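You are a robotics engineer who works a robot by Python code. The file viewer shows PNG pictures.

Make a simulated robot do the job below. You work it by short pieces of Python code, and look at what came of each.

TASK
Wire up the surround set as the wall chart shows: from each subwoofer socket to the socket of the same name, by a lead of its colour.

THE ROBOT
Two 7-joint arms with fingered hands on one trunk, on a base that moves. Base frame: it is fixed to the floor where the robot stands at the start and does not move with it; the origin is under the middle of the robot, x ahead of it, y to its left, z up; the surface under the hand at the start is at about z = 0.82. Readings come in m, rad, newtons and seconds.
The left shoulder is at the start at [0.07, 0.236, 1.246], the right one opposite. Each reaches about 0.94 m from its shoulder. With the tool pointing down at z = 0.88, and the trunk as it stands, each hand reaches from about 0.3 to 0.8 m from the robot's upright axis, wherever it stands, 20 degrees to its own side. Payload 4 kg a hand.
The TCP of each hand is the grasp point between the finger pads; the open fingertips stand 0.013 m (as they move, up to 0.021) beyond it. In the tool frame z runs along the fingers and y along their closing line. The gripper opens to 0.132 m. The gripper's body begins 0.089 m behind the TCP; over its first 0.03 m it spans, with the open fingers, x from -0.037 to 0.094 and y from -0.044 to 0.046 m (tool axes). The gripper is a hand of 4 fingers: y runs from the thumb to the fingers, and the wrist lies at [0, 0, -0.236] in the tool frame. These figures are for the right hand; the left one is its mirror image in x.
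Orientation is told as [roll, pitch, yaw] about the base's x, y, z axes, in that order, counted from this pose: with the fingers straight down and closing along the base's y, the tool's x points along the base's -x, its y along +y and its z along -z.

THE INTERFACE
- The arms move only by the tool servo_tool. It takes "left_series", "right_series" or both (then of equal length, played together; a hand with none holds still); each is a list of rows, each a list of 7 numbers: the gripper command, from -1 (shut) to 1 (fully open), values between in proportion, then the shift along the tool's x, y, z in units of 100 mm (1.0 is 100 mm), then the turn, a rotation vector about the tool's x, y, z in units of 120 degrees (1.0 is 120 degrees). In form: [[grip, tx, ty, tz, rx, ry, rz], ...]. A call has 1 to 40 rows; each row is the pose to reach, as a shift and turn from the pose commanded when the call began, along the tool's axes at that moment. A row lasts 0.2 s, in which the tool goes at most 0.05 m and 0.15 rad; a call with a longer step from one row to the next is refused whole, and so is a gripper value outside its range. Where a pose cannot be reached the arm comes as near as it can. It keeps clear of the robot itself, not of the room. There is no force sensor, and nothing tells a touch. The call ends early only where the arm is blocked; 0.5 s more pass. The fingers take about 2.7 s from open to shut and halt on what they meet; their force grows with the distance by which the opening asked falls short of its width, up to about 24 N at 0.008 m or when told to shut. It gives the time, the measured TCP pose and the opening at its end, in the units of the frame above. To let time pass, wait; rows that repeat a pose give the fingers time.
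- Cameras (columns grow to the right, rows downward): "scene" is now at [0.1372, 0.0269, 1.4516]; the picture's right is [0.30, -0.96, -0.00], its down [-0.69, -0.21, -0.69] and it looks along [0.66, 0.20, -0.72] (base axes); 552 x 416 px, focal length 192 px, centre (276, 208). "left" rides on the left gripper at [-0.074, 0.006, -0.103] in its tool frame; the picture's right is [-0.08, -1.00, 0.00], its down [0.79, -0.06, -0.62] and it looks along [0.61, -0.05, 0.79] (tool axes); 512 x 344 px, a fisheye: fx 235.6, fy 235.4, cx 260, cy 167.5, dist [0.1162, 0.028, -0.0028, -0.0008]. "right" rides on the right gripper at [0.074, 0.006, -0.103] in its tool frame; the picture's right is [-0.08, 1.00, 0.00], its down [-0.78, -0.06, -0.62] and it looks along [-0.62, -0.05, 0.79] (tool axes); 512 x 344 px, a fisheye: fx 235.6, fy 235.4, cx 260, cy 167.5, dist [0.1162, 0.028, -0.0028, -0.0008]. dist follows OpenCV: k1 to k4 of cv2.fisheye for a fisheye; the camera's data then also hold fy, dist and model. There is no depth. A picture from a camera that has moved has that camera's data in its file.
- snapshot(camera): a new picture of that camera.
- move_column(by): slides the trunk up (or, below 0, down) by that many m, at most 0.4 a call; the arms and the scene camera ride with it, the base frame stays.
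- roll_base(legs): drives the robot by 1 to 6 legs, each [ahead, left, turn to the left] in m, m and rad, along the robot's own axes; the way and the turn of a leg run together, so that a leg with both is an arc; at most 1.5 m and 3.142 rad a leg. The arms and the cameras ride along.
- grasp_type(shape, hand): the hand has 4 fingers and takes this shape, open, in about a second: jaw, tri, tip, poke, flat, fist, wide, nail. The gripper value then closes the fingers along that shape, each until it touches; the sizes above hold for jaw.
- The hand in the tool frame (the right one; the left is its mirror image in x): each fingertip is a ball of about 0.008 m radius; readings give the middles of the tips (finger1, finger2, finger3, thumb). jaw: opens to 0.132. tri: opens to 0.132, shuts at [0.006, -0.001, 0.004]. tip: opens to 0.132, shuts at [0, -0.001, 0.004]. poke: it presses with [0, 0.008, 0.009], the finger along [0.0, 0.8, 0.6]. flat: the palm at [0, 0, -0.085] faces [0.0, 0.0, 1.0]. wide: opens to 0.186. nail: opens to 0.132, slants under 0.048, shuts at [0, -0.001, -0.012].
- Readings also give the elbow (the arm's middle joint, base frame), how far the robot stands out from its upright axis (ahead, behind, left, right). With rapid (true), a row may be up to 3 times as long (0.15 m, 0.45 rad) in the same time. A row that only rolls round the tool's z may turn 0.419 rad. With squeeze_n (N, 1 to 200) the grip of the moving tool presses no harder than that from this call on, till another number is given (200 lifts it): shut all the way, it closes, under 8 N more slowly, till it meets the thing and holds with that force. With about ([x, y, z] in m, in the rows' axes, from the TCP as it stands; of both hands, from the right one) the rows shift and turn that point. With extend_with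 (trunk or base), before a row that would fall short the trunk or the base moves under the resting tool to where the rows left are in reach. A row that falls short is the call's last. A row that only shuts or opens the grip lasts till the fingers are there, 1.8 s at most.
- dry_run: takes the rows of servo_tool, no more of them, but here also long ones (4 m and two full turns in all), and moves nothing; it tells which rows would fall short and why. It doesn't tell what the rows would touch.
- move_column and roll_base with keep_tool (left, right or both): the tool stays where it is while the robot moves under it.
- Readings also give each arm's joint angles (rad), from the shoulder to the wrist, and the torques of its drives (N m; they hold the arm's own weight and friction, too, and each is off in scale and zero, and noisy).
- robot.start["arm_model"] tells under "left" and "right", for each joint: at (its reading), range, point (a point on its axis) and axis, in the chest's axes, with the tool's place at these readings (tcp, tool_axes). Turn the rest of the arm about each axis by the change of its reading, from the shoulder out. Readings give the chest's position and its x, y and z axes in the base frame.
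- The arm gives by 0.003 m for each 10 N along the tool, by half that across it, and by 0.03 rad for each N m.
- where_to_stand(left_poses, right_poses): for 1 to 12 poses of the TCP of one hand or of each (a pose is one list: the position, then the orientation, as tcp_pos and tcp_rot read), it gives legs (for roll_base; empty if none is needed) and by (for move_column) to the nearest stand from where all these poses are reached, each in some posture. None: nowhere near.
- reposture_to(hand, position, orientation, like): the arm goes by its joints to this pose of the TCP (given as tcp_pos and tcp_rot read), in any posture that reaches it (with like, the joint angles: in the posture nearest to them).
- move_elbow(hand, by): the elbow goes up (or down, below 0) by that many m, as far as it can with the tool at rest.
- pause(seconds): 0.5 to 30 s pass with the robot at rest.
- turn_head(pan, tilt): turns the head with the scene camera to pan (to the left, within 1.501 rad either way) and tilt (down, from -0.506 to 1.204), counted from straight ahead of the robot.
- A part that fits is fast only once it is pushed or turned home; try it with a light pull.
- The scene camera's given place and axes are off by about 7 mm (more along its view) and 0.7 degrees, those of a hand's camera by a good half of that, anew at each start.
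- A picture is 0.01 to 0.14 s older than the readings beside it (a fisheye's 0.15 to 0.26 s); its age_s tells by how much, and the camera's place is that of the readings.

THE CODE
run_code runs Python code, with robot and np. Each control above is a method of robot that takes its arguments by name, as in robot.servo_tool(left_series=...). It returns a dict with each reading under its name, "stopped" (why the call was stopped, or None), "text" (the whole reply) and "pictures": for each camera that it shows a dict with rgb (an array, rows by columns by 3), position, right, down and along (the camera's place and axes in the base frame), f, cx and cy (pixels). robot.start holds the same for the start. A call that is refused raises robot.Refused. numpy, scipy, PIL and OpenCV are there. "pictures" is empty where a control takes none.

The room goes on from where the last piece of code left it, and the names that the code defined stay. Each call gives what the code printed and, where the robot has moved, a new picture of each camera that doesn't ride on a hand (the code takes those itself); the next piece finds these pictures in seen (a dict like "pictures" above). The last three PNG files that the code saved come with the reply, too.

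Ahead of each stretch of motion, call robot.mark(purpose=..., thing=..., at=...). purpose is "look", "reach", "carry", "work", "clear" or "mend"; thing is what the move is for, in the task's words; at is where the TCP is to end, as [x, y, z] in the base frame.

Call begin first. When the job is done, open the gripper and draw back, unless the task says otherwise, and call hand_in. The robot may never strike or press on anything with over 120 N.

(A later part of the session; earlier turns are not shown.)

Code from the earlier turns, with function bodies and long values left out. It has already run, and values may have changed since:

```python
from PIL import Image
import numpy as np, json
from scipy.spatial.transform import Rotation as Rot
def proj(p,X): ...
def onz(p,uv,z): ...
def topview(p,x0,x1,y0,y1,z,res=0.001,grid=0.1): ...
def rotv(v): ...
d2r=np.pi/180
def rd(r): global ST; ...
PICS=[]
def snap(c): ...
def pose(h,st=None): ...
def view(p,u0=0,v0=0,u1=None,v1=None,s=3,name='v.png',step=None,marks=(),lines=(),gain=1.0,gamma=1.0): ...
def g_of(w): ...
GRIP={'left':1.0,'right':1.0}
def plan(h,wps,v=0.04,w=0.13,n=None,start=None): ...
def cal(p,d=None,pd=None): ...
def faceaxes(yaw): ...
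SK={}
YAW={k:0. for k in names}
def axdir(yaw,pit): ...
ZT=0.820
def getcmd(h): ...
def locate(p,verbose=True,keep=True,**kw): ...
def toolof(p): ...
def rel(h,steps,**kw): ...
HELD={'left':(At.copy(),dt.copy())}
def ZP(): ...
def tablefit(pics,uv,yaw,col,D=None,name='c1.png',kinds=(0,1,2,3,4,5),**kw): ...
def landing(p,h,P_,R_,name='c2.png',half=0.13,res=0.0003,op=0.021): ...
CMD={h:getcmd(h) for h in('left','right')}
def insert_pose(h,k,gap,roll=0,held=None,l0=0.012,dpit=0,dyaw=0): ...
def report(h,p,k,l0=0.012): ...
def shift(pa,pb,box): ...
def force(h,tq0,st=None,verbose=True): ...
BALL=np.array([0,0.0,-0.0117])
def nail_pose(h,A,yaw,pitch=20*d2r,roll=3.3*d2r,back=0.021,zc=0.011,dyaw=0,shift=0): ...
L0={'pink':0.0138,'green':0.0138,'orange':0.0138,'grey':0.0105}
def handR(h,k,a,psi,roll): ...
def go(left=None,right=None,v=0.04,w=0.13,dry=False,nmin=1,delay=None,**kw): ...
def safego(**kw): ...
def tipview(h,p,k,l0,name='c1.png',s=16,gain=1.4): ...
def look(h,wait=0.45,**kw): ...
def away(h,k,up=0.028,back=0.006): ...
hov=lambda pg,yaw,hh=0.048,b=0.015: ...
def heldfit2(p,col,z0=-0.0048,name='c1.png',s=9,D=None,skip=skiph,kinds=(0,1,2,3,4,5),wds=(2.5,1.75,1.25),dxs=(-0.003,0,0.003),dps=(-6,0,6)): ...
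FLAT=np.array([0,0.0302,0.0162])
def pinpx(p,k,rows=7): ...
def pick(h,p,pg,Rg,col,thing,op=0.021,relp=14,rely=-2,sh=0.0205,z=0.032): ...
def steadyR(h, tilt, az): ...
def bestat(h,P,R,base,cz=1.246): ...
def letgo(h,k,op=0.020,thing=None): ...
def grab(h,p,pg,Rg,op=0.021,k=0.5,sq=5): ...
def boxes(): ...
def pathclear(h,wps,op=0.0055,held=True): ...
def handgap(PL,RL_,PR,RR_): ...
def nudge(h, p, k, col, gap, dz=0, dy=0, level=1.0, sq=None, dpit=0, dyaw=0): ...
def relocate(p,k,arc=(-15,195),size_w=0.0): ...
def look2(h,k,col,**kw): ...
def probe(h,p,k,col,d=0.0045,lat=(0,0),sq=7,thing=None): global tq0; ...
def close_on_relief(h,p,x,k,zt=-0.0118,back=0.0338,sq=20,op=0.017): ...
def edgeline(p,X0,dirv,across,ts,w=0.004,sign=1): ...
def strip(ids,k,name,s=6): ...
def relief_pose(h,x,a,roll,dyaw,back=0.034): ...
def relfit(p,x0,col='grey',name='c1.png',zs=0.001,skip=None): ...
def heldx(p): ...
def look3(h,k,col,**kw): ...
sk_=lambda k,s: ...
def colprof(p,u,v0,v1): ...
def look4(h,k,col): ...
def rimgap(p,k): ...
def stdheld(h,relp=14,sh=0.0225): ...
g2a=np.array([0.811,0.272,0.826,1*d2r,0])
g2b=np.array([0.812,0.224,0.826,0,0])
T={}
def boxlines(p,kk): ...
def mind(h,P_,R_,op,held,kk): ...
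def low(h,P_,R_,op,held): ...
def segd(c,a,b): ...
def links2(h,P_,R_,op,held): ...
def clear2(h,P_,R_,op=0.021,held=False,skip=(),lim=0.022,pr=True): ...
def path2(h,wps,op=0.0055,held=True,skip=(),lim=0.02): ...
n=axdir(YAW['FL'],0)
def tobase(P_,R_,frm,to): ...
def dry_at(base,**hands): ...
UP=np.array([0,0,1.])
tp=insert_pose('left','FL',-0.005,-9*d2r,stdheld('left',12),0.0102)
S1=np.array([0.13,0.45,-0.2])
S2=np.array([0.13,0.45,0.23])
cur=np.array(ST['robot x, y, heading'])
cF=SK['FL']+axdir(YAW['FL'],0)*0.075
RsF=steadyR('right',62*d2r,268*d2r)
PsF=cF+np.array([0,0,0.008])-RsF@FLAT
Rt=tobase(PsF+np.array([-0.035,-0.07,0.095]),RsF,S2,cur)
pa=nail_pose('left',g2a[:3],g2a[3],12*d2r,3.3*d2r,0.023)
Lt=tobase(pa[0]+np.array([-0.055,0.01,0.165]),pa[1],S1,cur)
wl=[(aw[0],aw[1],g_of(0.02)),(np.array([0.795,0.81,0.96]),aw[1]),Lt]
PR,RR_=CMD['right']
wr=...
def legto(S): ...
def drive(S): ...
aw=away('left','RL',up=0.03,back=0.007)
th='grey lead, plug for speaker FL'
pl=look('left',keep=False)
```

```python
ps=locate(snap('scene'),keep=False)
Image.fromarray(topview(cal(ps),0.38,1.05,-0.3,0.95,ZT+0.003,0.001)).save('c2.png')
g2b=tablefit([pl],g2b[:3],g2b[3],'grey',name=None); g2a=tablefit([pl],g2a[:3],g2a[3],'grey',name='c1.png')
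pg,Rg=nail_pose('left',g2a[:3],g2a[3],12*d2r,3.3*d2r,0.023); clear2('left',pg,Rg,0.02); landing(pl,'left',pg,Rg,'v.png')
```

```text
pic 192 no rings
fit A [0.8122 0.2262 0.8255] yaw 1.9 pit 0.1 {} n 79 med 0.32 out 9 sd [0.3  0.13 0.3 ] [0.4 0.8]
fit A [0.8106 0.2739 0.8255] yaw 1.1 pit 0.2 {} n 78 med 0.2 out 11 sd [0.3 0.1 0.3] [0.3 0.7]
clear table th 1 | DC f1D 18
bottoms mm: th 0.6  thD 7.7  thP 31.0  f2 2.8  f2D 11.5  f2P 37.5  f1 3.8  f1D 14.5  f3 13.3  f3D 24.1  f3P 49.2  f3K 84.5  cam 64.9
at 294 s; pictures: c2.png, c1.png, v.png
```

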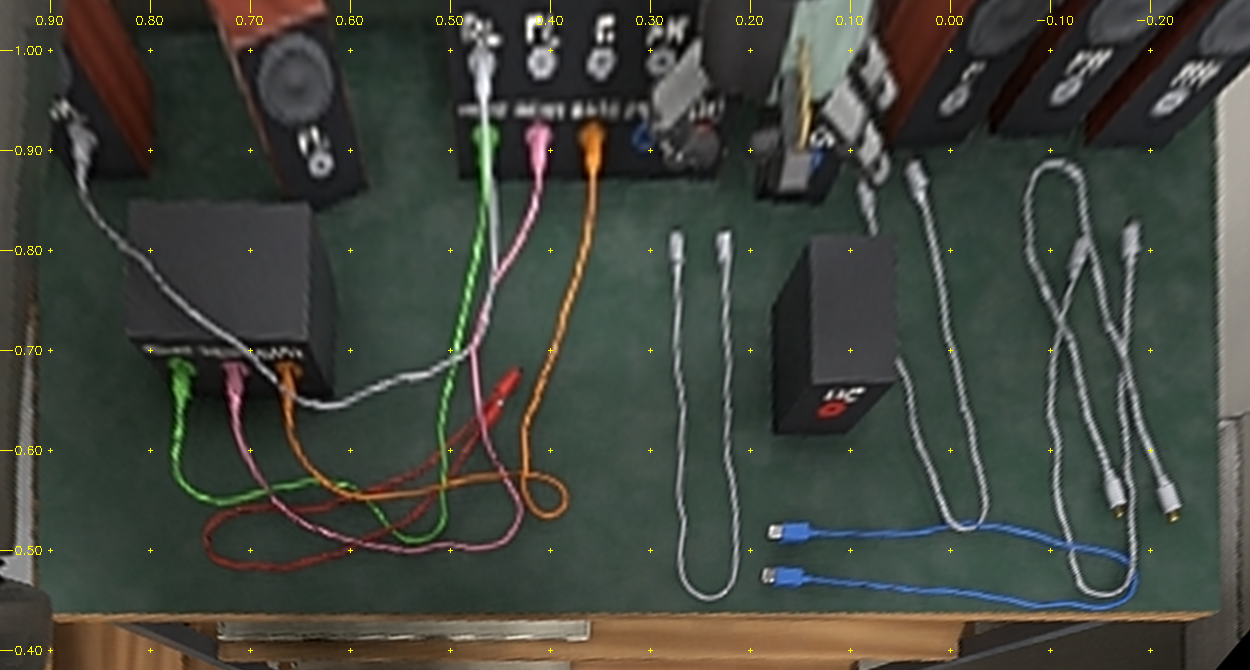

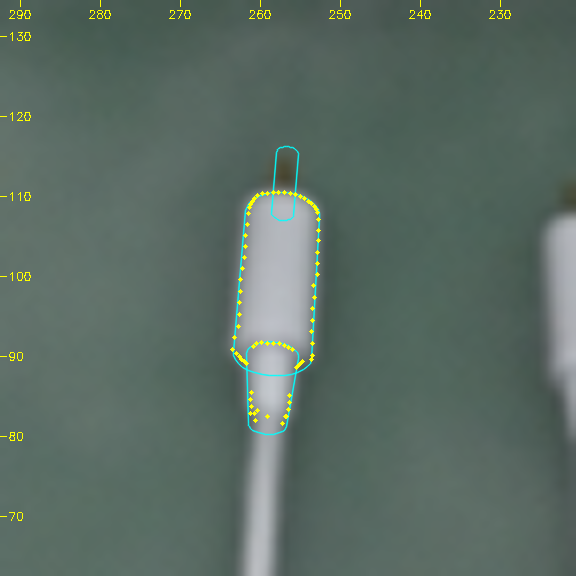

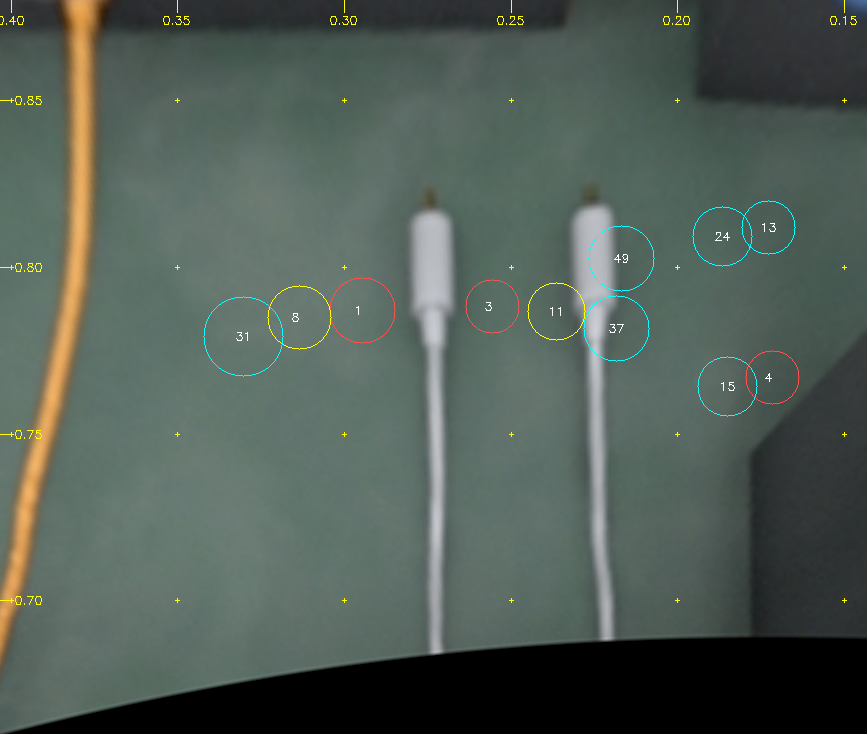

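```python
k='sFL'; th='grey lead, plug for subwoofer FL'
pg,Rg=nail_pose('left',g2a[:3],g2a[3],14*d2r,3.5*d2r,0.0225)
robot.mark(purpose='reach',thing=th,at=[float(a) for a in pg])
wp=[(hov(pg,g2a[3],0.04,0.012),Rg,g_of(0.02))]; path2('left',wp,0.02,False)
safego(left=wp,v=0.035)
pA=pl; pl=look('left',keep=False)
g2a=tablefit([pl],g2a[:3],g2a[3],'grey',name='c1.png'); g2b=tablefit([pl],g2b[:3],g2b[3],'grey',name=None)
pg,Rg=nail_pose('left',g2a[:3],g2a[3],14*d2r,3.5*d2r,0.0225); landing(pl,'left',pg,Rg,'v.png',op=0.02)
for roll in(0,-6):
    for g in(0.008,-0.006): clear2('left',*insert_pose('left',k,g,roll*d2r,stdheld('left',10),0.0102),0.0055,True)
    Rn=handR('left',k,14*d2r,0,roll*d2r); Pn=SK[k]-axdir(YAW[k],0)*0.038-Rn@BALL; clear2('left',Pn,Rn,0.016,False)
```

```text
left path {'DC': (-2, 'f1', [0.766, 0.274, 0.896])}
6 rows; every row is in reach
left
left 6 rows; err mm [-2.3 -0.4 15.8] mrad [-104.    7.  -29.] open 0.0202 tq [17.39, -1.0, 1.59, -1.87, 0.22, -1.42, 0.19] stopped None
left cmd [0.7794 0.2728 0.8595] [ 0.0632  0.242  -3.1028] res 0.0014 meas [0.7767, 0.2725, 0.8752] [0.17, 0.234, -3.112] 1.3
time: 296.2
left_tcp_pos: [0.7767, 0.2725, 0.8752]
left_tcp_rot: [0.17, 0.234, -3.112]
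left_opening: 0.0202
left_shape: nail
left_fingertips: [[-0.0237, 0.1122, -0.022], [-0.0006, 0.0186, -0.0098], [0.0236, 0.103, -0.0123], [-0.0007, -0.0197, -0.0118]]
left_joint angles: [1.658, -0.021, -2.005, 1.059, -1.009, 0.091, 1.368]
left_joint torques: [17.39, -1.0, 1.59, -1.87, 0.22, -1.42, 0.19]
left_elbo
pic 193 pd [-0.9 -0.2  1.2 12.9 -0.6  2.9] {'FR': [0.3, -0.1], 'sDC': [-0.1, -0.0], 'sFL': [0.3, 0.1], 'sFR': [-0.1, 0.1], 'sPOD': [0.0, -0.1], 'sRL': [0.4, 0.1], 'sRR': [-0.2, -0.0]}
fit A [0.8111 0.274  0.8253] yaw 1.3 pit 0.4 {} n 79 med 0.16 out 5 sd [0.33 0.07 0.28] [0.2 0.4]
fit A [0.8128 0.2258 0.8252] yaw 1.3 pit 0.9 {} n 77 med 0.28 out 8 sd [0.35 0.15 0.28] [0.3 0.5]
bottoms mm: th 0.5  thD 7.5  thP 30.6  f2 2.8  f2D 11.5  f2P 37.4  f1 3.4  f1D 14.0  f3 14.5  f3D 25.1  f3P 49.9  f3K 84.8  cam 61.6  
clear sBASS f3 10 | plug sRL thD 13
clear sBASS f3 -4 | plug sRL thD 11
clear plug sRL thD 4 | sBASS f3 8
clear sBASS f3 10 | plug sRL thD 16
clear sBASS f3 -4 | plug sRL thD 14
clear plug sRL thD 7 | sBASS f3 8
at 296 s; pictures: scene, c1.png, v.png
```

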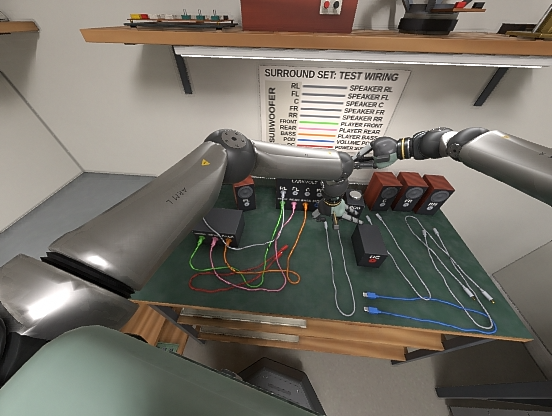

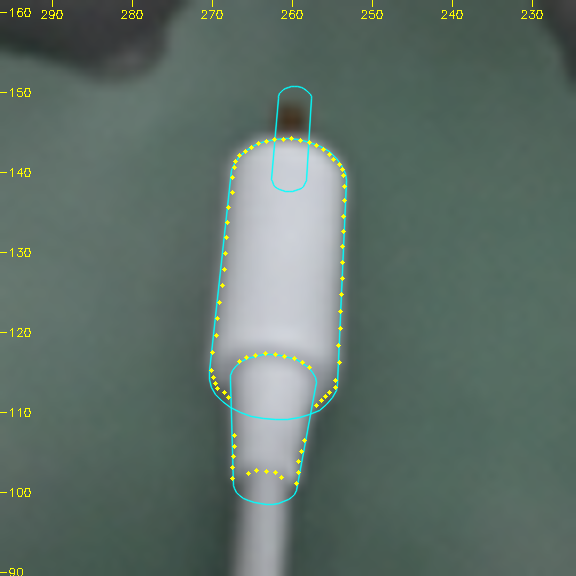

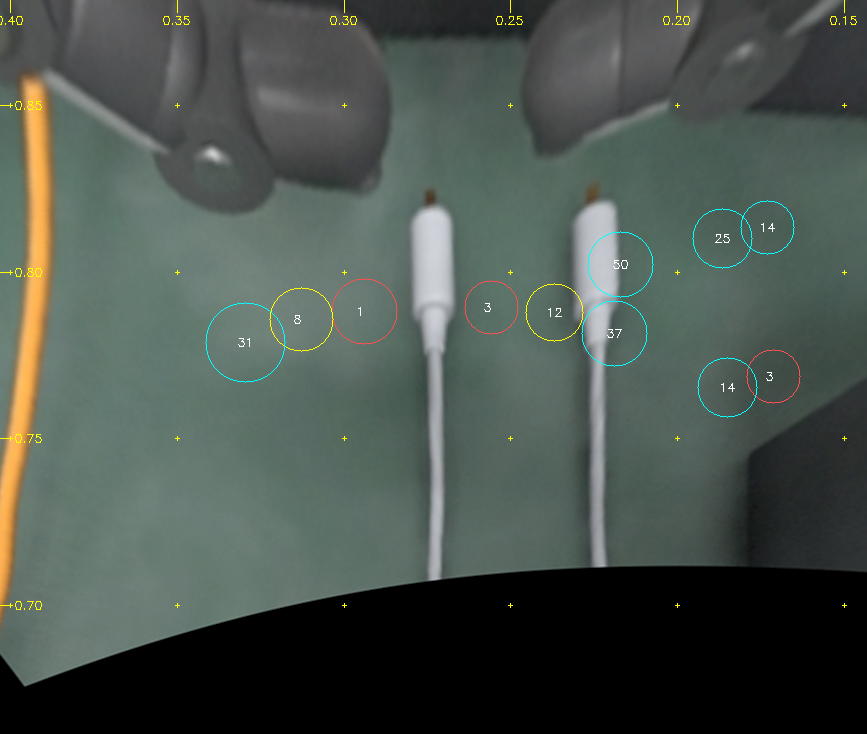

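```python
P_,R_=pose('left'); print([ (P_+R_@np.array(t)).round(4) for t in ST['left_fingertips']])
force('left',[33.5,0.5,7,-3.8,0.5,-0.1,-0.1])
ps2=snap('scene')
a=view(ps,335,195,400,275,7,None,lines=boxlines(ps,'DC')); b=view(ps2,335,195,400,275,7,None,lines=boxlines(ps2,'DC')); Image.fromarray(np.concatenate([a,b],1)).save('c1.png')
view(pl,s=2,name='v.png',gamma=0.8,lines=boxlines(pl,'DC')); view(pA,0,0,260,180,4,'c2.png',gamma=0.8,lines=boxlines(pA,'DC'))
```

```text
[array([0.7474, 0.1647, 0.9093]), array([0.7736, 0.2557, 0.8875]), array([0.7957, 0.1736, 0.9094]), array([0.7735, 0.2938, 0.8831])]
force on world N [ 11.7  -1.7 -30. ] res [-2.19 -3.01  2.19  2.1  -0.2  -0.45  0.29]
at 296 s; pictures: c1.png, v.png, c2.png
```

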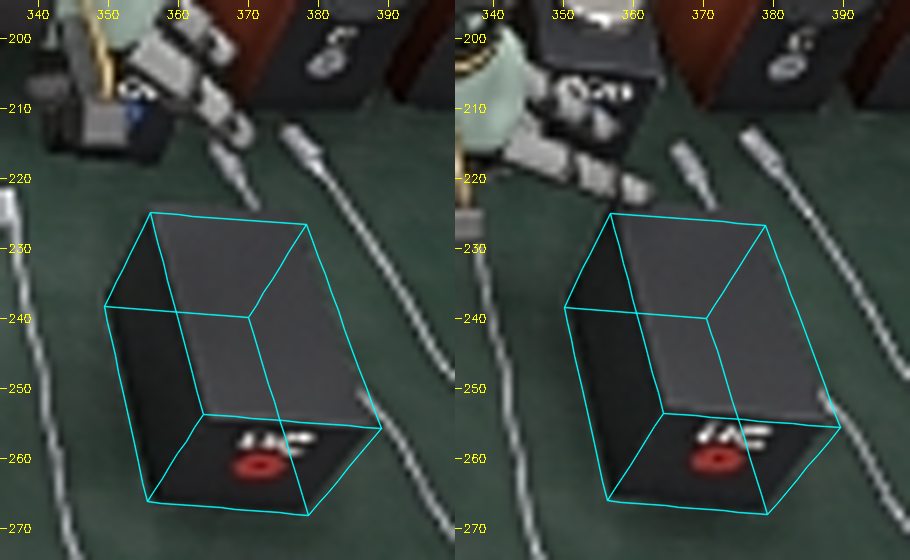

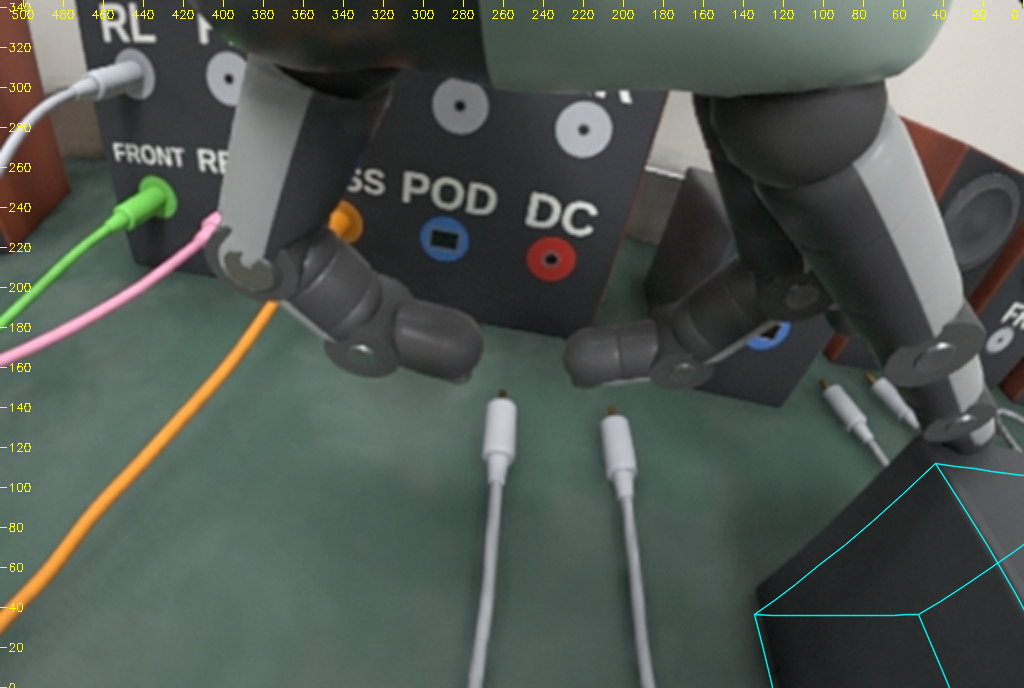

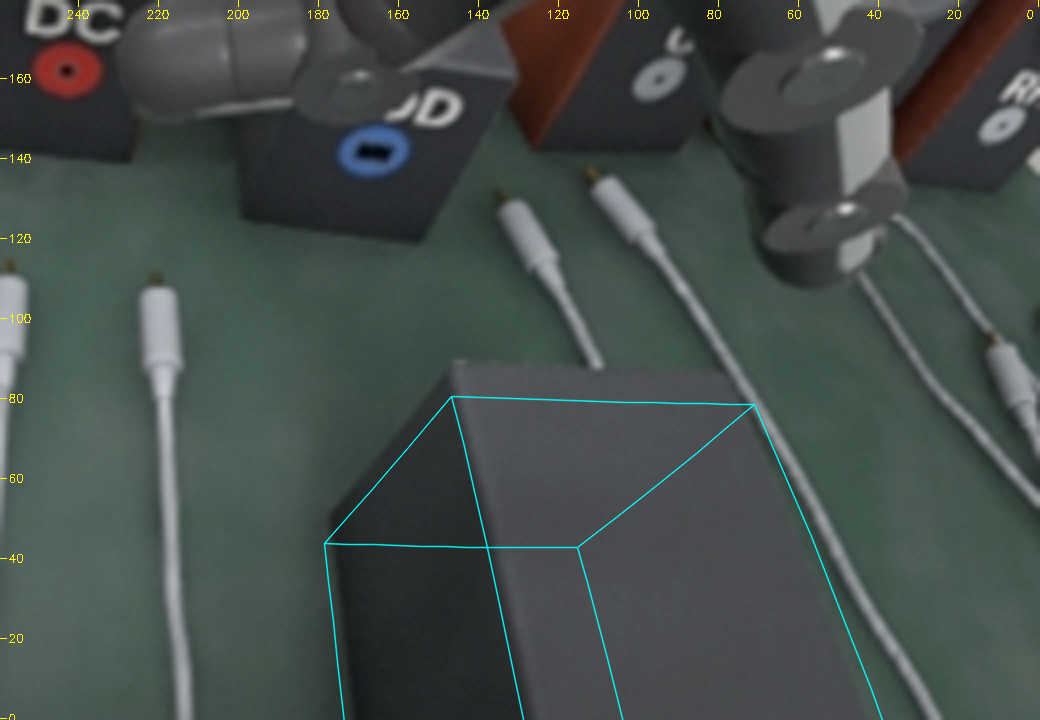

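```python
q=cal(pA); print(onz(q,(146,89),0.904).round(4),onz(q,(76,86),0.904).round(4),onz(q,(177,51),ZT).round(4))
def boxes():
    B={}
    for kk,hx,hy,top in(('pREAR',0.06,0.08,0.904),('sBASS',0.07,0.13,0.99),('RL',0.05,0.04,0.97),('FL',0.05,0.04,0.97),('C',0.05,0.04,0.97),('FR',0.05,0.04,0.97),('RR',0.05,0.04,0.97),('POD',0.035,0.035,0.914),('DC',0.064,0.04,0.904)):
        B[kk]=(SK[kk]+axdir(YAW[kk],0)*(hx+0.0005),YAW[kk],hx,hy,top)
    B['wall']=(np.array([1.535,0.3,0]),0,0.5,2,3)
    return B
def path2(h,wps,op=0.0055,held=True,skip=(),lim=0.02):
    Pi,Ri,si,L=plan(h,wps,0.01,0.04,40,start=CMD[h]); res={}
    for P_,R_ in zip(Pi,Ri):
        for d,kk,nm in clear2(h,P_,R_,op,held,skip,lim,False):
            if d<res.get(kk,(99,))[0]: res[kk]=(d,nm,P_.round(3).tolist())
    print(h,'path',res); return res
def mv(left=None,right=None,ok=(),need=4,**kw):
    for h,w_ in(('left',left),('right',right)):
        if w_:
            g=max([GRIP[h]]+[x[2] for x in w_ if len(x)>2 and x[2] is not None]); op=max((g+1)*0.066,0.005)
            res=path2(h,w_,op,g<-0.95); bad={a:b for a,b in res.items() if b[0]<need and a not in ok}
            if bad: raise RuntimeError('too close %s'%bad)
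    return safego(left=left,right=right,**kw)
pg,Rg=nail_pose('left',g2a[:3],g2a[3],13*d2r,3.5*d2r,0.0225,dyaw=-2.5*d2r); clear2('left',pg,Rg,0.02); clear2('left',pg,Rg,0.005,True)
for dz in(0.02,0.04,0.06,0.075): clear2('left',pg+[0.003,0,dz],Rg,0.02)
```

```text
[0.7457 0.1769 0.904 ] [0.7454 0.1015 0.904 ] [0.7459 0.1767 0.82  ]
clear table th 1 | DC f1D 8
clear table f1 -5 | DC f1 13
clear DC f1D 11
clear DC f1D 11
clear DC f1D 11
clear DC f1 14
at 296 s; pictures: none, as the robot has not moved
```

```python
robot.mark(purpose='mend',thing=th,at=[float(a) for a in pg])
c0,Rc=CMD['left']
wp=[(c0+np.array([0.001,0,0.036]),Rc,g_of(0.02)),(pg+np.array([0.003,0,0.068]),Rg),(pg+np.array([0.001,0,0.030]),Rg)]
mv(left=wp,v=0.018,ok=('DC',))
pl=look('left',keep=False); view(pl,s=2,name='v.png',gamma=0.8,lines=boxlines(pl,'DC'))
g2a=tablefit([pl],g2a[:3],g2a[3],'grey',name=None); g2b=tablefit([pl],g2b[:3],g2b[3],'grey',name=None)
ps2=snap('scene'); a=view(ps,335,195,400,275,7,None,lines=boxlines(ps,'DC')); b=view(ps2,335,195,400,275,7,None,lines=boxlines(ps2,'DC')); Image.fromarray(np.concatenate([a,b],1)).save('c1.png')
```

```text
left path {'DC': (0, 'f1D', [0.779, 0.273, 0.86])}
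7 rows; every row is in reach
left
left 7 rows; err mm [-0.7  0.7  0.1] mrad [-4. -2.  4.] open 0.0201 tq [31.78, 1.07, 5.89, -3.64, 0.53, -0.14, -0.06] stopped None
pic 195 pd [ 0.2 -0.3 -0.2  0.   0.2  0.6] {'C': [0.1, 0.0], 'sDC': [-0.1, 0.0], 'sFL': [0.0, -0.0], 'sFRONT': [0.1, -0.0], 'sPOD': [-0.1, -0.0], 'sRL': [0.0, -0.0]}
fit A [0.8109 0.2739 0.8251] yaw 1.3 pit 0.4 {} n 79 med 0.17 out 1 sd [0.32 0.05 0.25] [0.1 0.4]
fit A [0.8125 0.2259 0.8251] yaw 1.4 pit 0.5 {} n 79 med 0.19 out 3 sd [0.33 0.14 0.26] [0.2 0.4]
at 298 s; pictures: scene, v.png, c1.png
```

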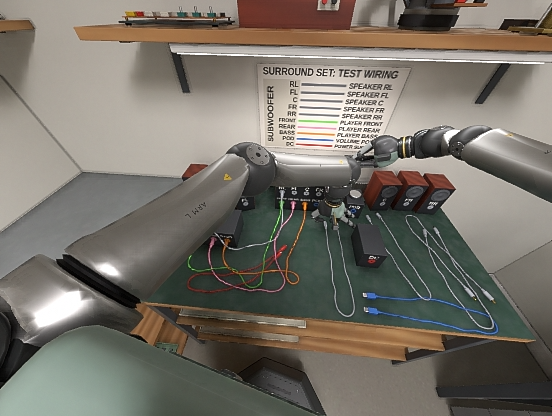

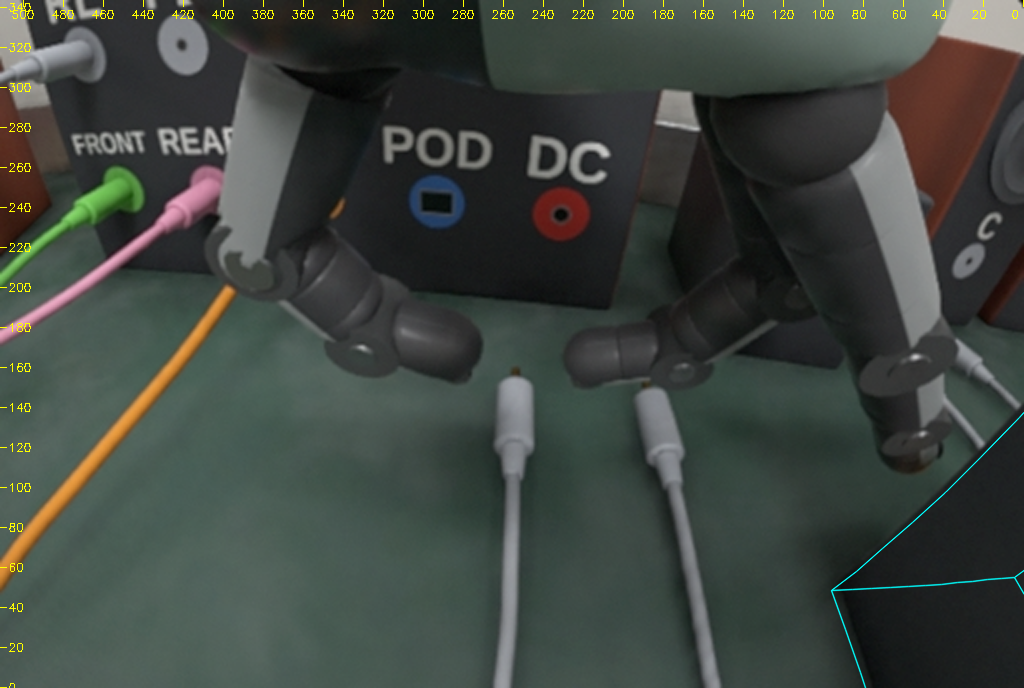

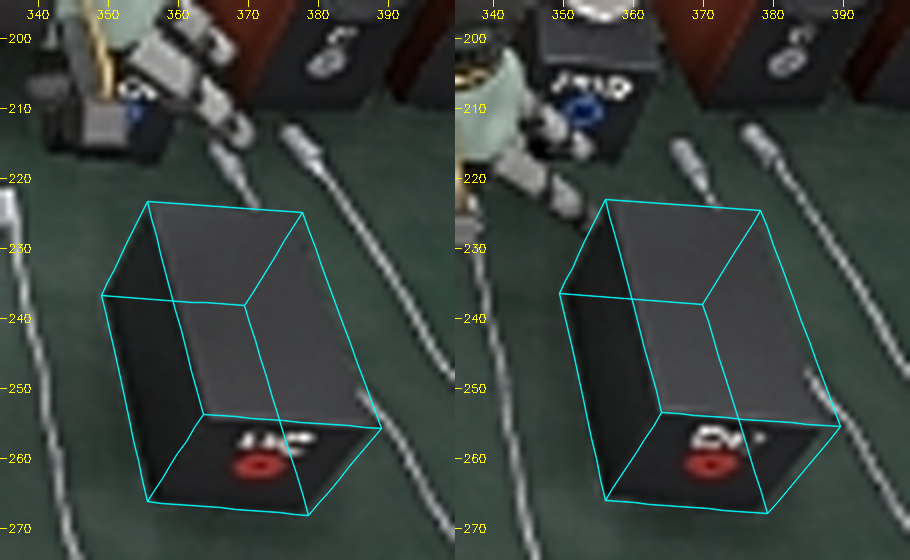

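```python
pg,Rg=nail_pose('left',g2a[:3],g2a[3],13*d2r,3.5*d2r,0.0225,dyaw=-2.5*d2r)
pl,ok=pick('left',pl,pg,Rg,'grey',th,op=0.02,relp=13,rely=-3,sh=0.022); print(ok); view(pl,s=2,name='v.png',gamma=0.8)
```

```text
left grab: err [ 0.3 -1.3  1.3] open 0.0056 stopped None [[-0.0237, 0.0948, -0.0049], [-0.0005, 0.0096, -0.0107], [0.0234, 0.0885, -0.0015], [0.0, -0.0152, -0.0122]]
left 3 rows; err mm [-1.6 -1.2 -1.1] mrad [-3. -2. -0.] open 0.0055 tq [32.82, 1.26, 6.35, -3.47, 0.46, -0.2, -0.1] stopped None
pic 197 pd [ 1.  -0.1 -0.5 -0.7  0.1  1.2] {'C': [0.2, 0.1], 'sDC': [-0.0, 0.1], 'sFL': [0.0, -0.1], 'sFRONT': [-0.0, -0.0], 'sPOD': [-0.1, -0.0], 'sRL': [0.0, -0.1]}
held: score 37 of 47; in tool [22.6 -2.8 -0.6] rel pitch 10.4 yaw -2.1 axis at x=0 [ 0.  -2.  -4.8]
True
at 303 s; pictures: scene, c2.png, v.png
```

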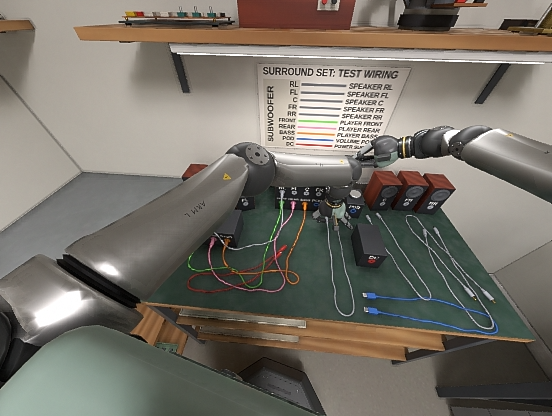

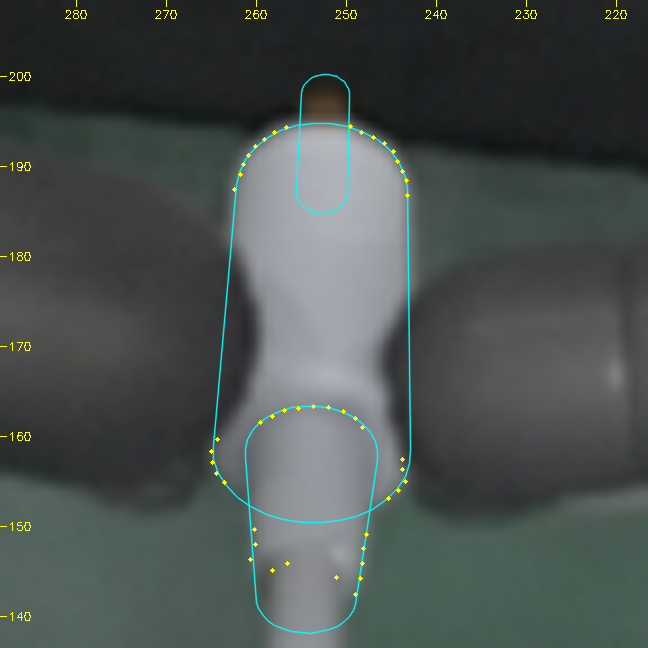

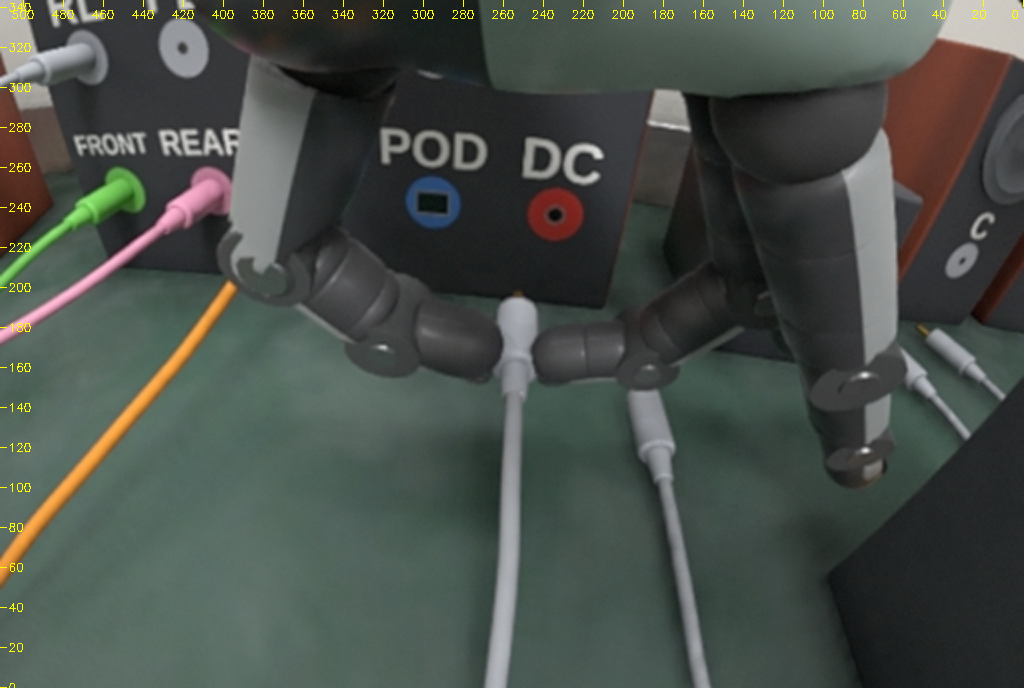

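```python
tp=insert_pose('left',k,0.009,-3*d2r,l0=L0['grey'],dyaw=-1*d2r)
robot.mark(purpose='carry',thing=th,at=[float(a) for a in tp[0]])
mv(left=[(np.array([0.80,0.335,0.905]),tp[1]),tp],v=0.03,squeeze_n=12)
pl=look2('left',k,'grey'); view(pl,s=2,name='v.png',gamma=0.8)
```

```text
left path {'DC': (13, 'f1', [0.791, 0.273, 0.852]), 'plug sRL': (15, 'thD', [0.831, 0.411, 0.919]), 'sBASS': (16, 'f3', [0.831, 0.411, 0.919])}
8 rows; every row is in reach
left
left 8 rows; err mm [-0.5 -0.2 -1.6] mrad [-4. -5.  0.] open 0.0053 tq [32.07, 1.24, 6.32, -3.85, 0.2, -0.14, -0.13] stopped None
pic 198 ring [251.6 204.5] n 60 others ['FL', 'sC', 'sFRONT', 'sPOD'] pd [-0.1  0.1  1.2 -0.8 -0.7  1.6] dist 162.0 by size 162.4
held: score 25 of 43; in tool [22.5 -2.8 -1.6] rel pitch 7.8 yaw -2.6 axis at x=0 [ 0.  -1.7 -4.7]
tip - socket mm: depth -9.7 left 0.5 up 1.3 | axis yaw -0.6 pitch 2.9
at 305 s; pictures: scene, c1.png, c2.png, v.png
```

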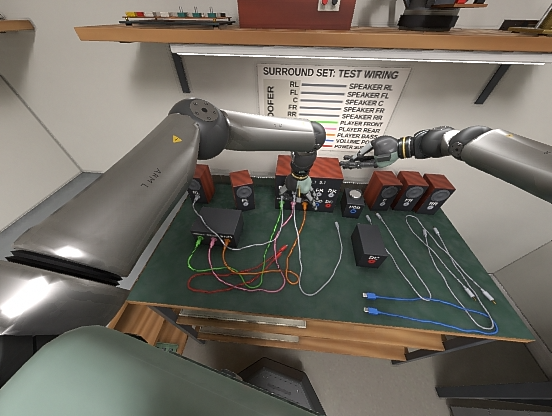

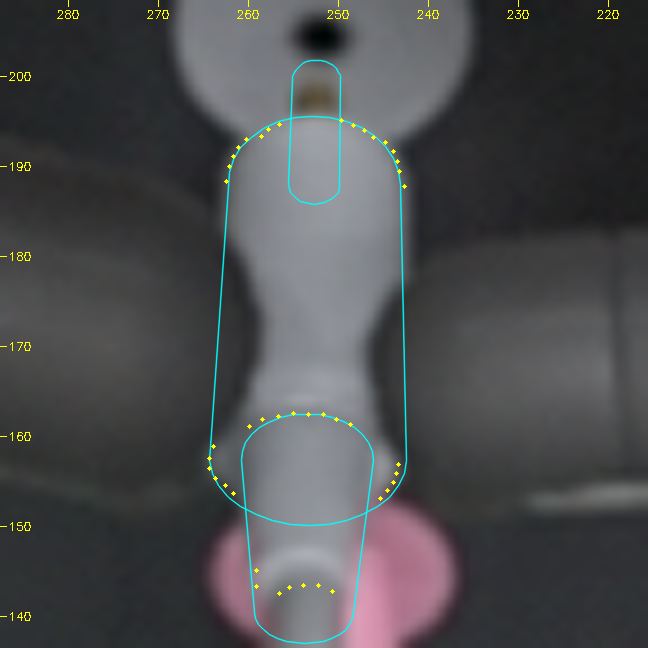

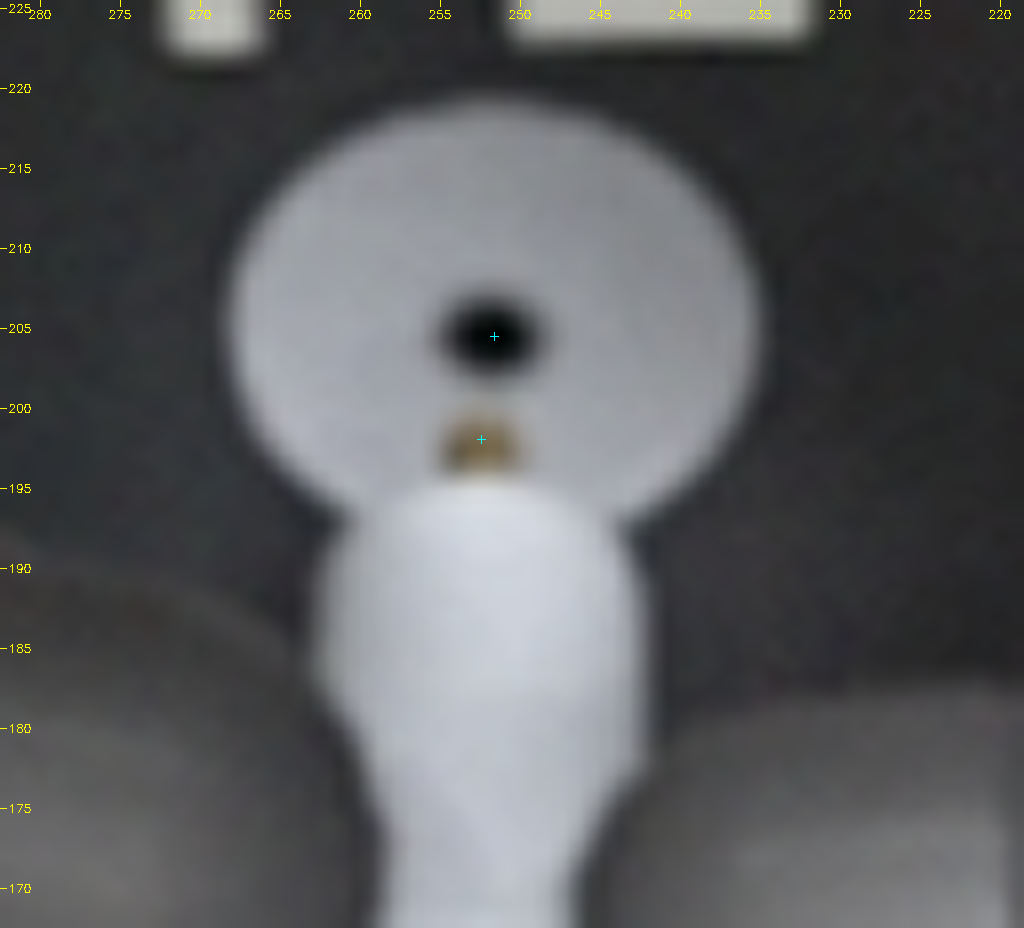

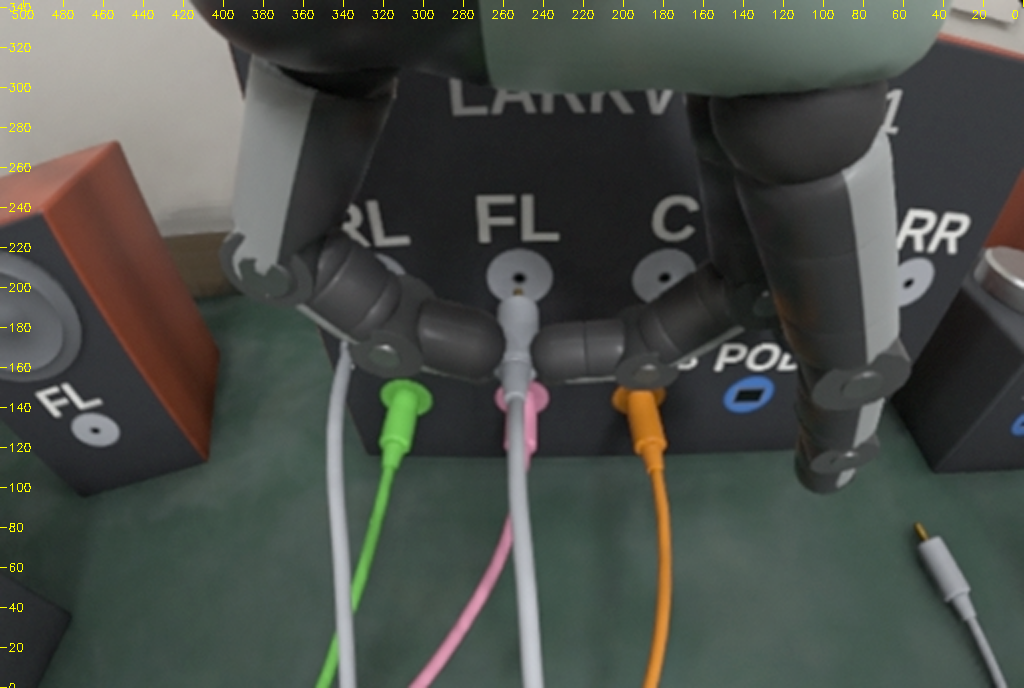

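```python
nudge('left',pl,k,'grey',0.0010,dyaw=-0.5*d2r,dpit=0.2*d2r)
p0_=pl; pl=look2('left',k,'grey'); print(shift(p0_,pl,(247,145,260,170))); pinpx(pl,k)
```

```text
nudge [ 8.5 -0.5  0.3] [0.  2.7 0.1]
left 2 rows; err mm [-1.3 -1.7 -0.6] mrad [-5. -8. -1.] open 0.0053 tq [34.06, 1.24, 5.63, -4.05, 0.26, -0.17, -0.07] stopped None
pic 199 ring [254.5 201.9] n 60 others ['FL', 'sFRONT', 'sPOD', 'sRR'] pd [-0.4  0.4 -1.  -0.5  0.7  0.9] dist 154.8 by size 154.9
held: score 23 of 44; in tool [22.4 -2.3 -0.7] rel pitch 9.4 yaw -1.4 axis at x=0 [ 0.  -1.7 -4.4]
tip - socket mm: depth -2.8 left -2.0 up -2.3 | axis yaw -1.7 pitch -1.3
(array([ 0.17, -0.22]), 0.957)
hole [254.5 201.9] cols from 261
205 [89 89 87 86 82 79 75 75 80 88 93 93 94]
204 [90 90 88 80 67 52 41 43 55 77 90 95 94]
203 [92 90 81 63 39 23 13 15 28 53 78 93 96]
202 [94 92 79 51 22  6  6  5  9 35 70 91 97]
201 [ 95  94  84  59  29  10   5   7  13  38  73  93 100]
200 [ 97  97  91  75  54  36  22  20  31  52  79  96 103]
199 [ 96  97  94  90  79  67  52  40  44  58  73  93 103]
198 [ 97  97  97  96  95  92  75  55  52  54  61  85 101]
197 [96 96 97 97 99 96 80 57 55 57 60 82 99]
196 [ 98  97  96  97  97  97  89  78  79  80  80  90 102]
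at 306 s; pictures: scene, c1.png, c2.png
```

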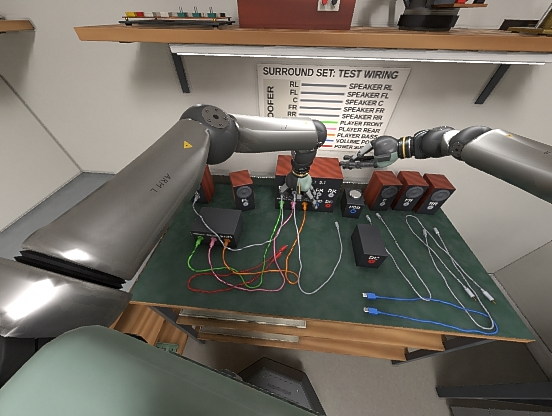

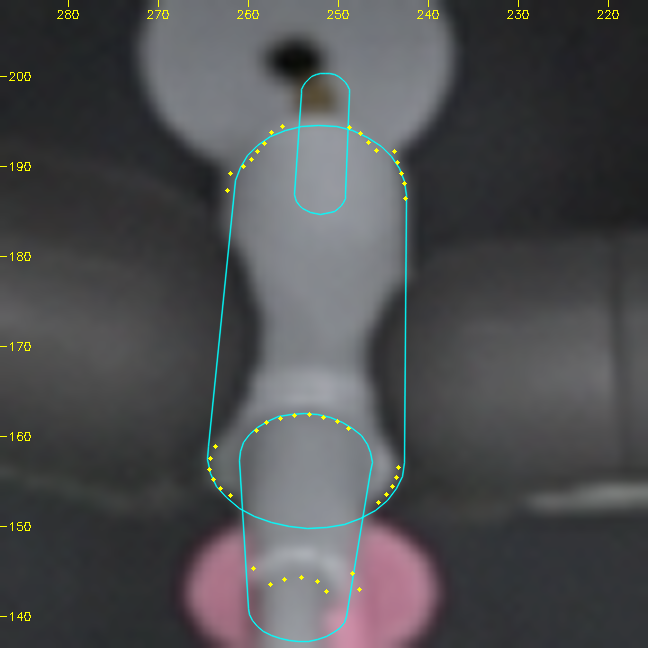

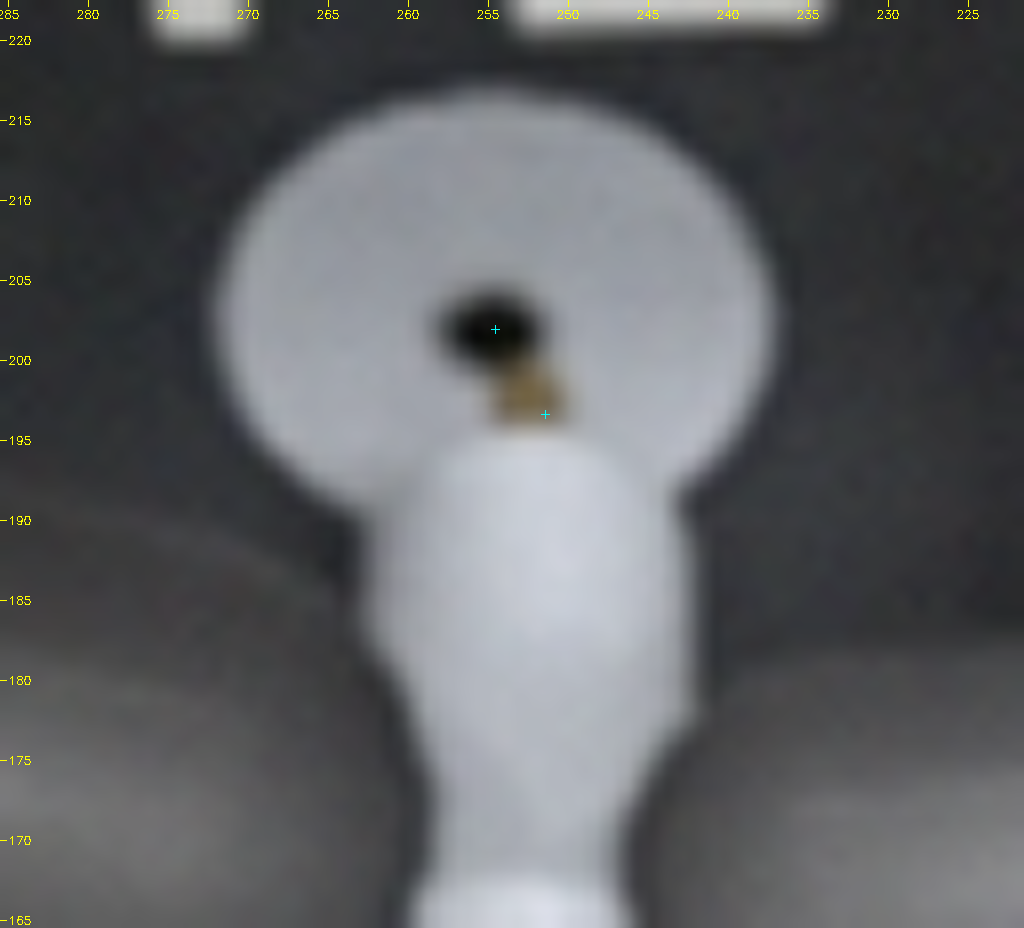

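```python
heldfit2(p0_,'grey',name=None); HK=HELD['left']; report('left',pl,k,L0['grey'])
def pinuv(p,c,col='grey',hw=6):
    # centre column and top row of the brass pin near pixel c
    u0,v0=int(round(c[0])),int(round(c[1])); A=p['rgb'][v0-5:v0+6,u0-hw:u0+hw+1].astype(float); W=np.clip((A[...,0]-A[...,2])/(A.sum(2)/3+20)-0.03,0,None)
    cu=(W.sum(0)*np.arange(u0-hw,u0+hw+1)).sum()/max(W.sum(),1e-6); cv_=(W.sum(1)*np.arange(v0-5,v0+6)).sum()/max(W.sum(),1e-6); return np.round([cu,cv_,W.sum()],2)
def tippx(h,p,col): P_,R_=toolof(p); return proj(cal(p),P_+R_@(HELD[h][0]+L0[col]*HELD[h][1]))[0]
for p in(PICS[197],p0_,pl): print(tippx('left',p,'grey').round(1),pinuv(p,tippx('left',p,'grey')))
nudge('left',pl,k,'grey',0.0004,level=0)
p1_=pl; pl=look4('left',k,'grey'); print(shift(p0_,pl,(247,145,260,170)),pinuv(pl,tippx('left',pl,'grey'))); pinpx(pl,k)
```

```text
held: score 25 of 43; in tool [22.5 -2.8 -1.6] rel pitch 7.8 yaw -2.6 axis at x=0 [ 0.  -1.7 -4.7]
tip - socket mm: depth -2.8 left -1.4 up -1.1 | axis yaw -0.6 pitch 0.4
[252.4 198. ] [252.36 196.85   6.45]
[252.4 198. ] [252.29 197.61   2.71]
[252.4 198. ] [252.65 198.17   3.82]
nudge [2.4 1.4 1.1] [-0.  0.  0.]
left 2 rows; err mm [-0.4  0.6 -2.2] mrad [-5. -0. -2.] open 0.0053 tq [33.03, 1.17, 5.38, -4.17, 0.27, -0.11, -0.11] stopped None
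pic 200 ring [250.6 197.4] n 60 others ['FL', 'sBASS', 'sFRONT', 'sPOD', 'sRR'] pd [-1.  -0.5  0.3 -1.1  0.2  0.8] dist 152.7 by size 153.7
tip - socket mm: depth 0.6 left 1.2 up 0.1 | axis yaw -0.6 pitch -0.1
(array([ 0.26, -0.31]), 0.946) [251.72 197.71   4.37]
hole [250.6 197.4] cols from 257
201 [80 77 78 77 77 74 73 77 82 86 90 92 93]
200 [80 78 76 71 67 65 58 59 69 79 86 92 95]
199 [81 79 71 60 55 54 46 37 44 61 81 92 97]
198 [81 79 65 49 45 50 43 30 23 43 71 91 98]
197 [80 76 63 48 49 53 51 35 21 37 69 89 99]
196 [ 80  79  74  68  71  74  71  59  45  54  76  92 100]
195 [ 85  92  97 101 105 105 105 101  91  87  91  96 100]
194 [ 96 103 107 111 112 115 115 113 111 105 101  98  98]
193 [ 99 105 109 112 115 115 116 115 114 111 106 100  96]
192 [ 99 103 109 112 115 116 118 117 115 113 108 103  97]
at 307 s; pictures: scene, c2.png
```

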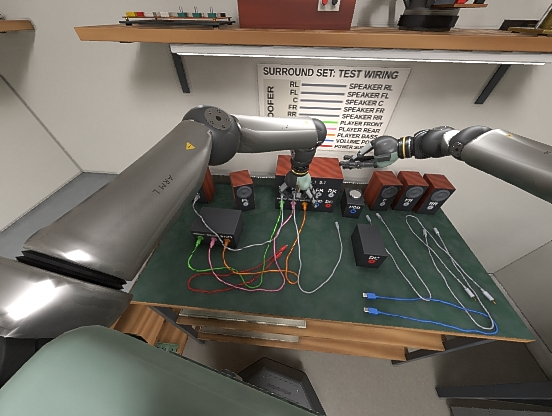

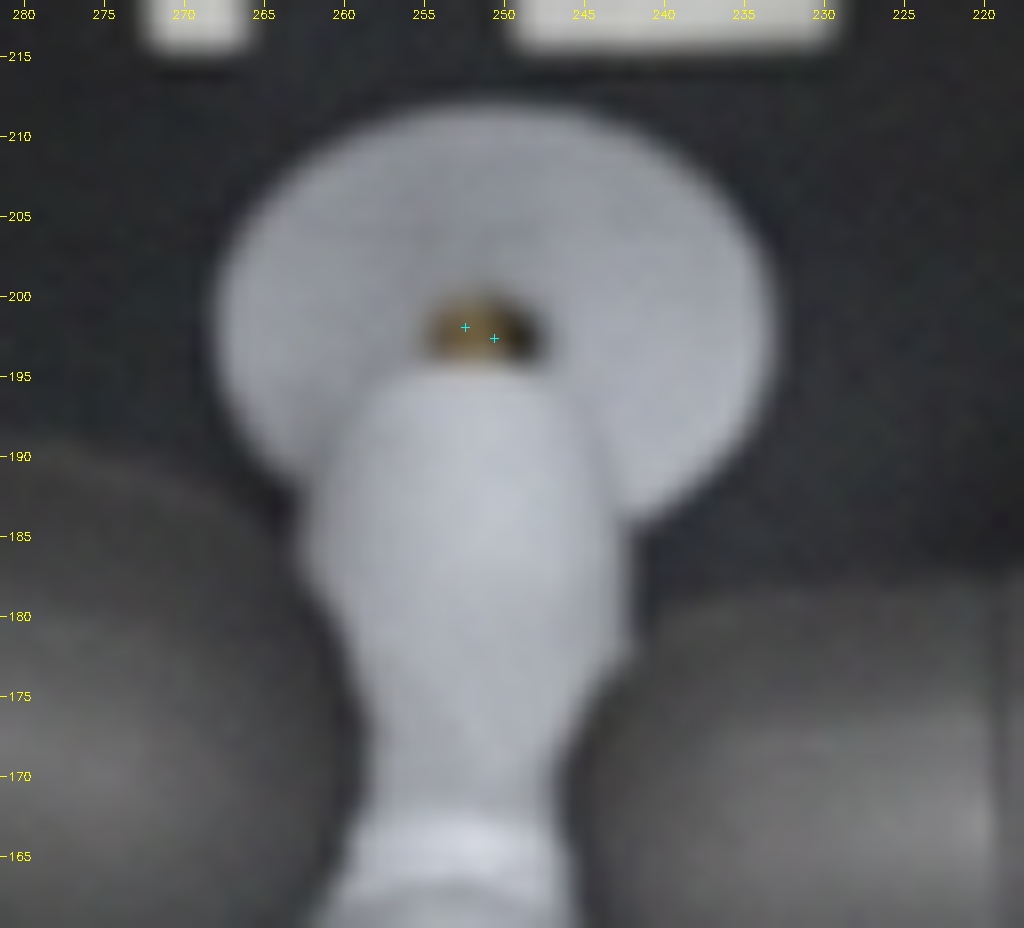

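```python
n,e1,e2=faceaxes(YAW[k]); tq0=ST['left_joint torques']; P0=toolof(pl)[0]
robot.mark(purpose='work',thing=th,at=[float(a) for a in CMD['left'][0]+n*0.007])
l=-e1*0.0008
rel('left',[(-1,l),(-1,l+n*0.001)],squeeze_n=12); force('left',tq0)
pl=look4('left',k,'grey'); print('travel',((toolof(pl)[0]-P0)*1000).round(1),shift(p0_,pl,(247,145,260,170)),pinuv(pl,tippx('left',pl,'grey'))); pinpx(pl,k)
```

```text
left 2 rows; err mm [-1.8 -1.  -1.4] mrad [-5. -0. -2.] open 0.0049 tq [33.57, 1.27, 5.27, -5.42, 0.41, -0.11, -0.11] stopped None
force on world N [ 0.4 -0.2  1.1] res [-0.31  0.12 -0.35 -0.95  0.02  0.08  0.  ]
pic 201 ring [252.1 196.4] n 60 others ['FL', 'sBASS', 'sFRONT', 'sPOD', 'sRR'] pd [-0.2  0.2  0.6 -0.6 -0.3  0.7] dist 152.2 by size 152.9
tip - socket mm: depth 1.4 left 0.2 up 0.3 | axis yaw -0.6 pitch -0.0
travel [ 0.7 -0.9  0.2] (array([ 0.28, -0.08]), 0.887) [252.18 197.28   3.13]
hole [252.1 196.4] cols from 258
200 [ 93  93  93  92  91  91  88  91  96 100  99 103 104]
199 [ 93  92  89  86  77  73  73  78  86  92  99 103 104]
198 [ 92  90  82  71  60  55  58  61  68  81  94 102 105]
197 [ 91  83  67  52  47  51  54  52  51  67  85  99 105]
196 [ 90  81  67  58  65  73  75  69  63  69  83  97 104]
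195 [ 90  91  93  99 111 115 115 112 103  97  98 103 106]
194 [ 99 106 114 121 125 127 126 126 125 120 114 110 107]
193 [106 113 119 123 127 127 129 130 130 127 122 117 111]
192 [106 113 117 124 127 129 131 133 132 129 126 122 115]
191 [106 111 116 122 126 130 131 132 131 129 126 121 118]
at 308 s; pictures: scene, c2.png
```

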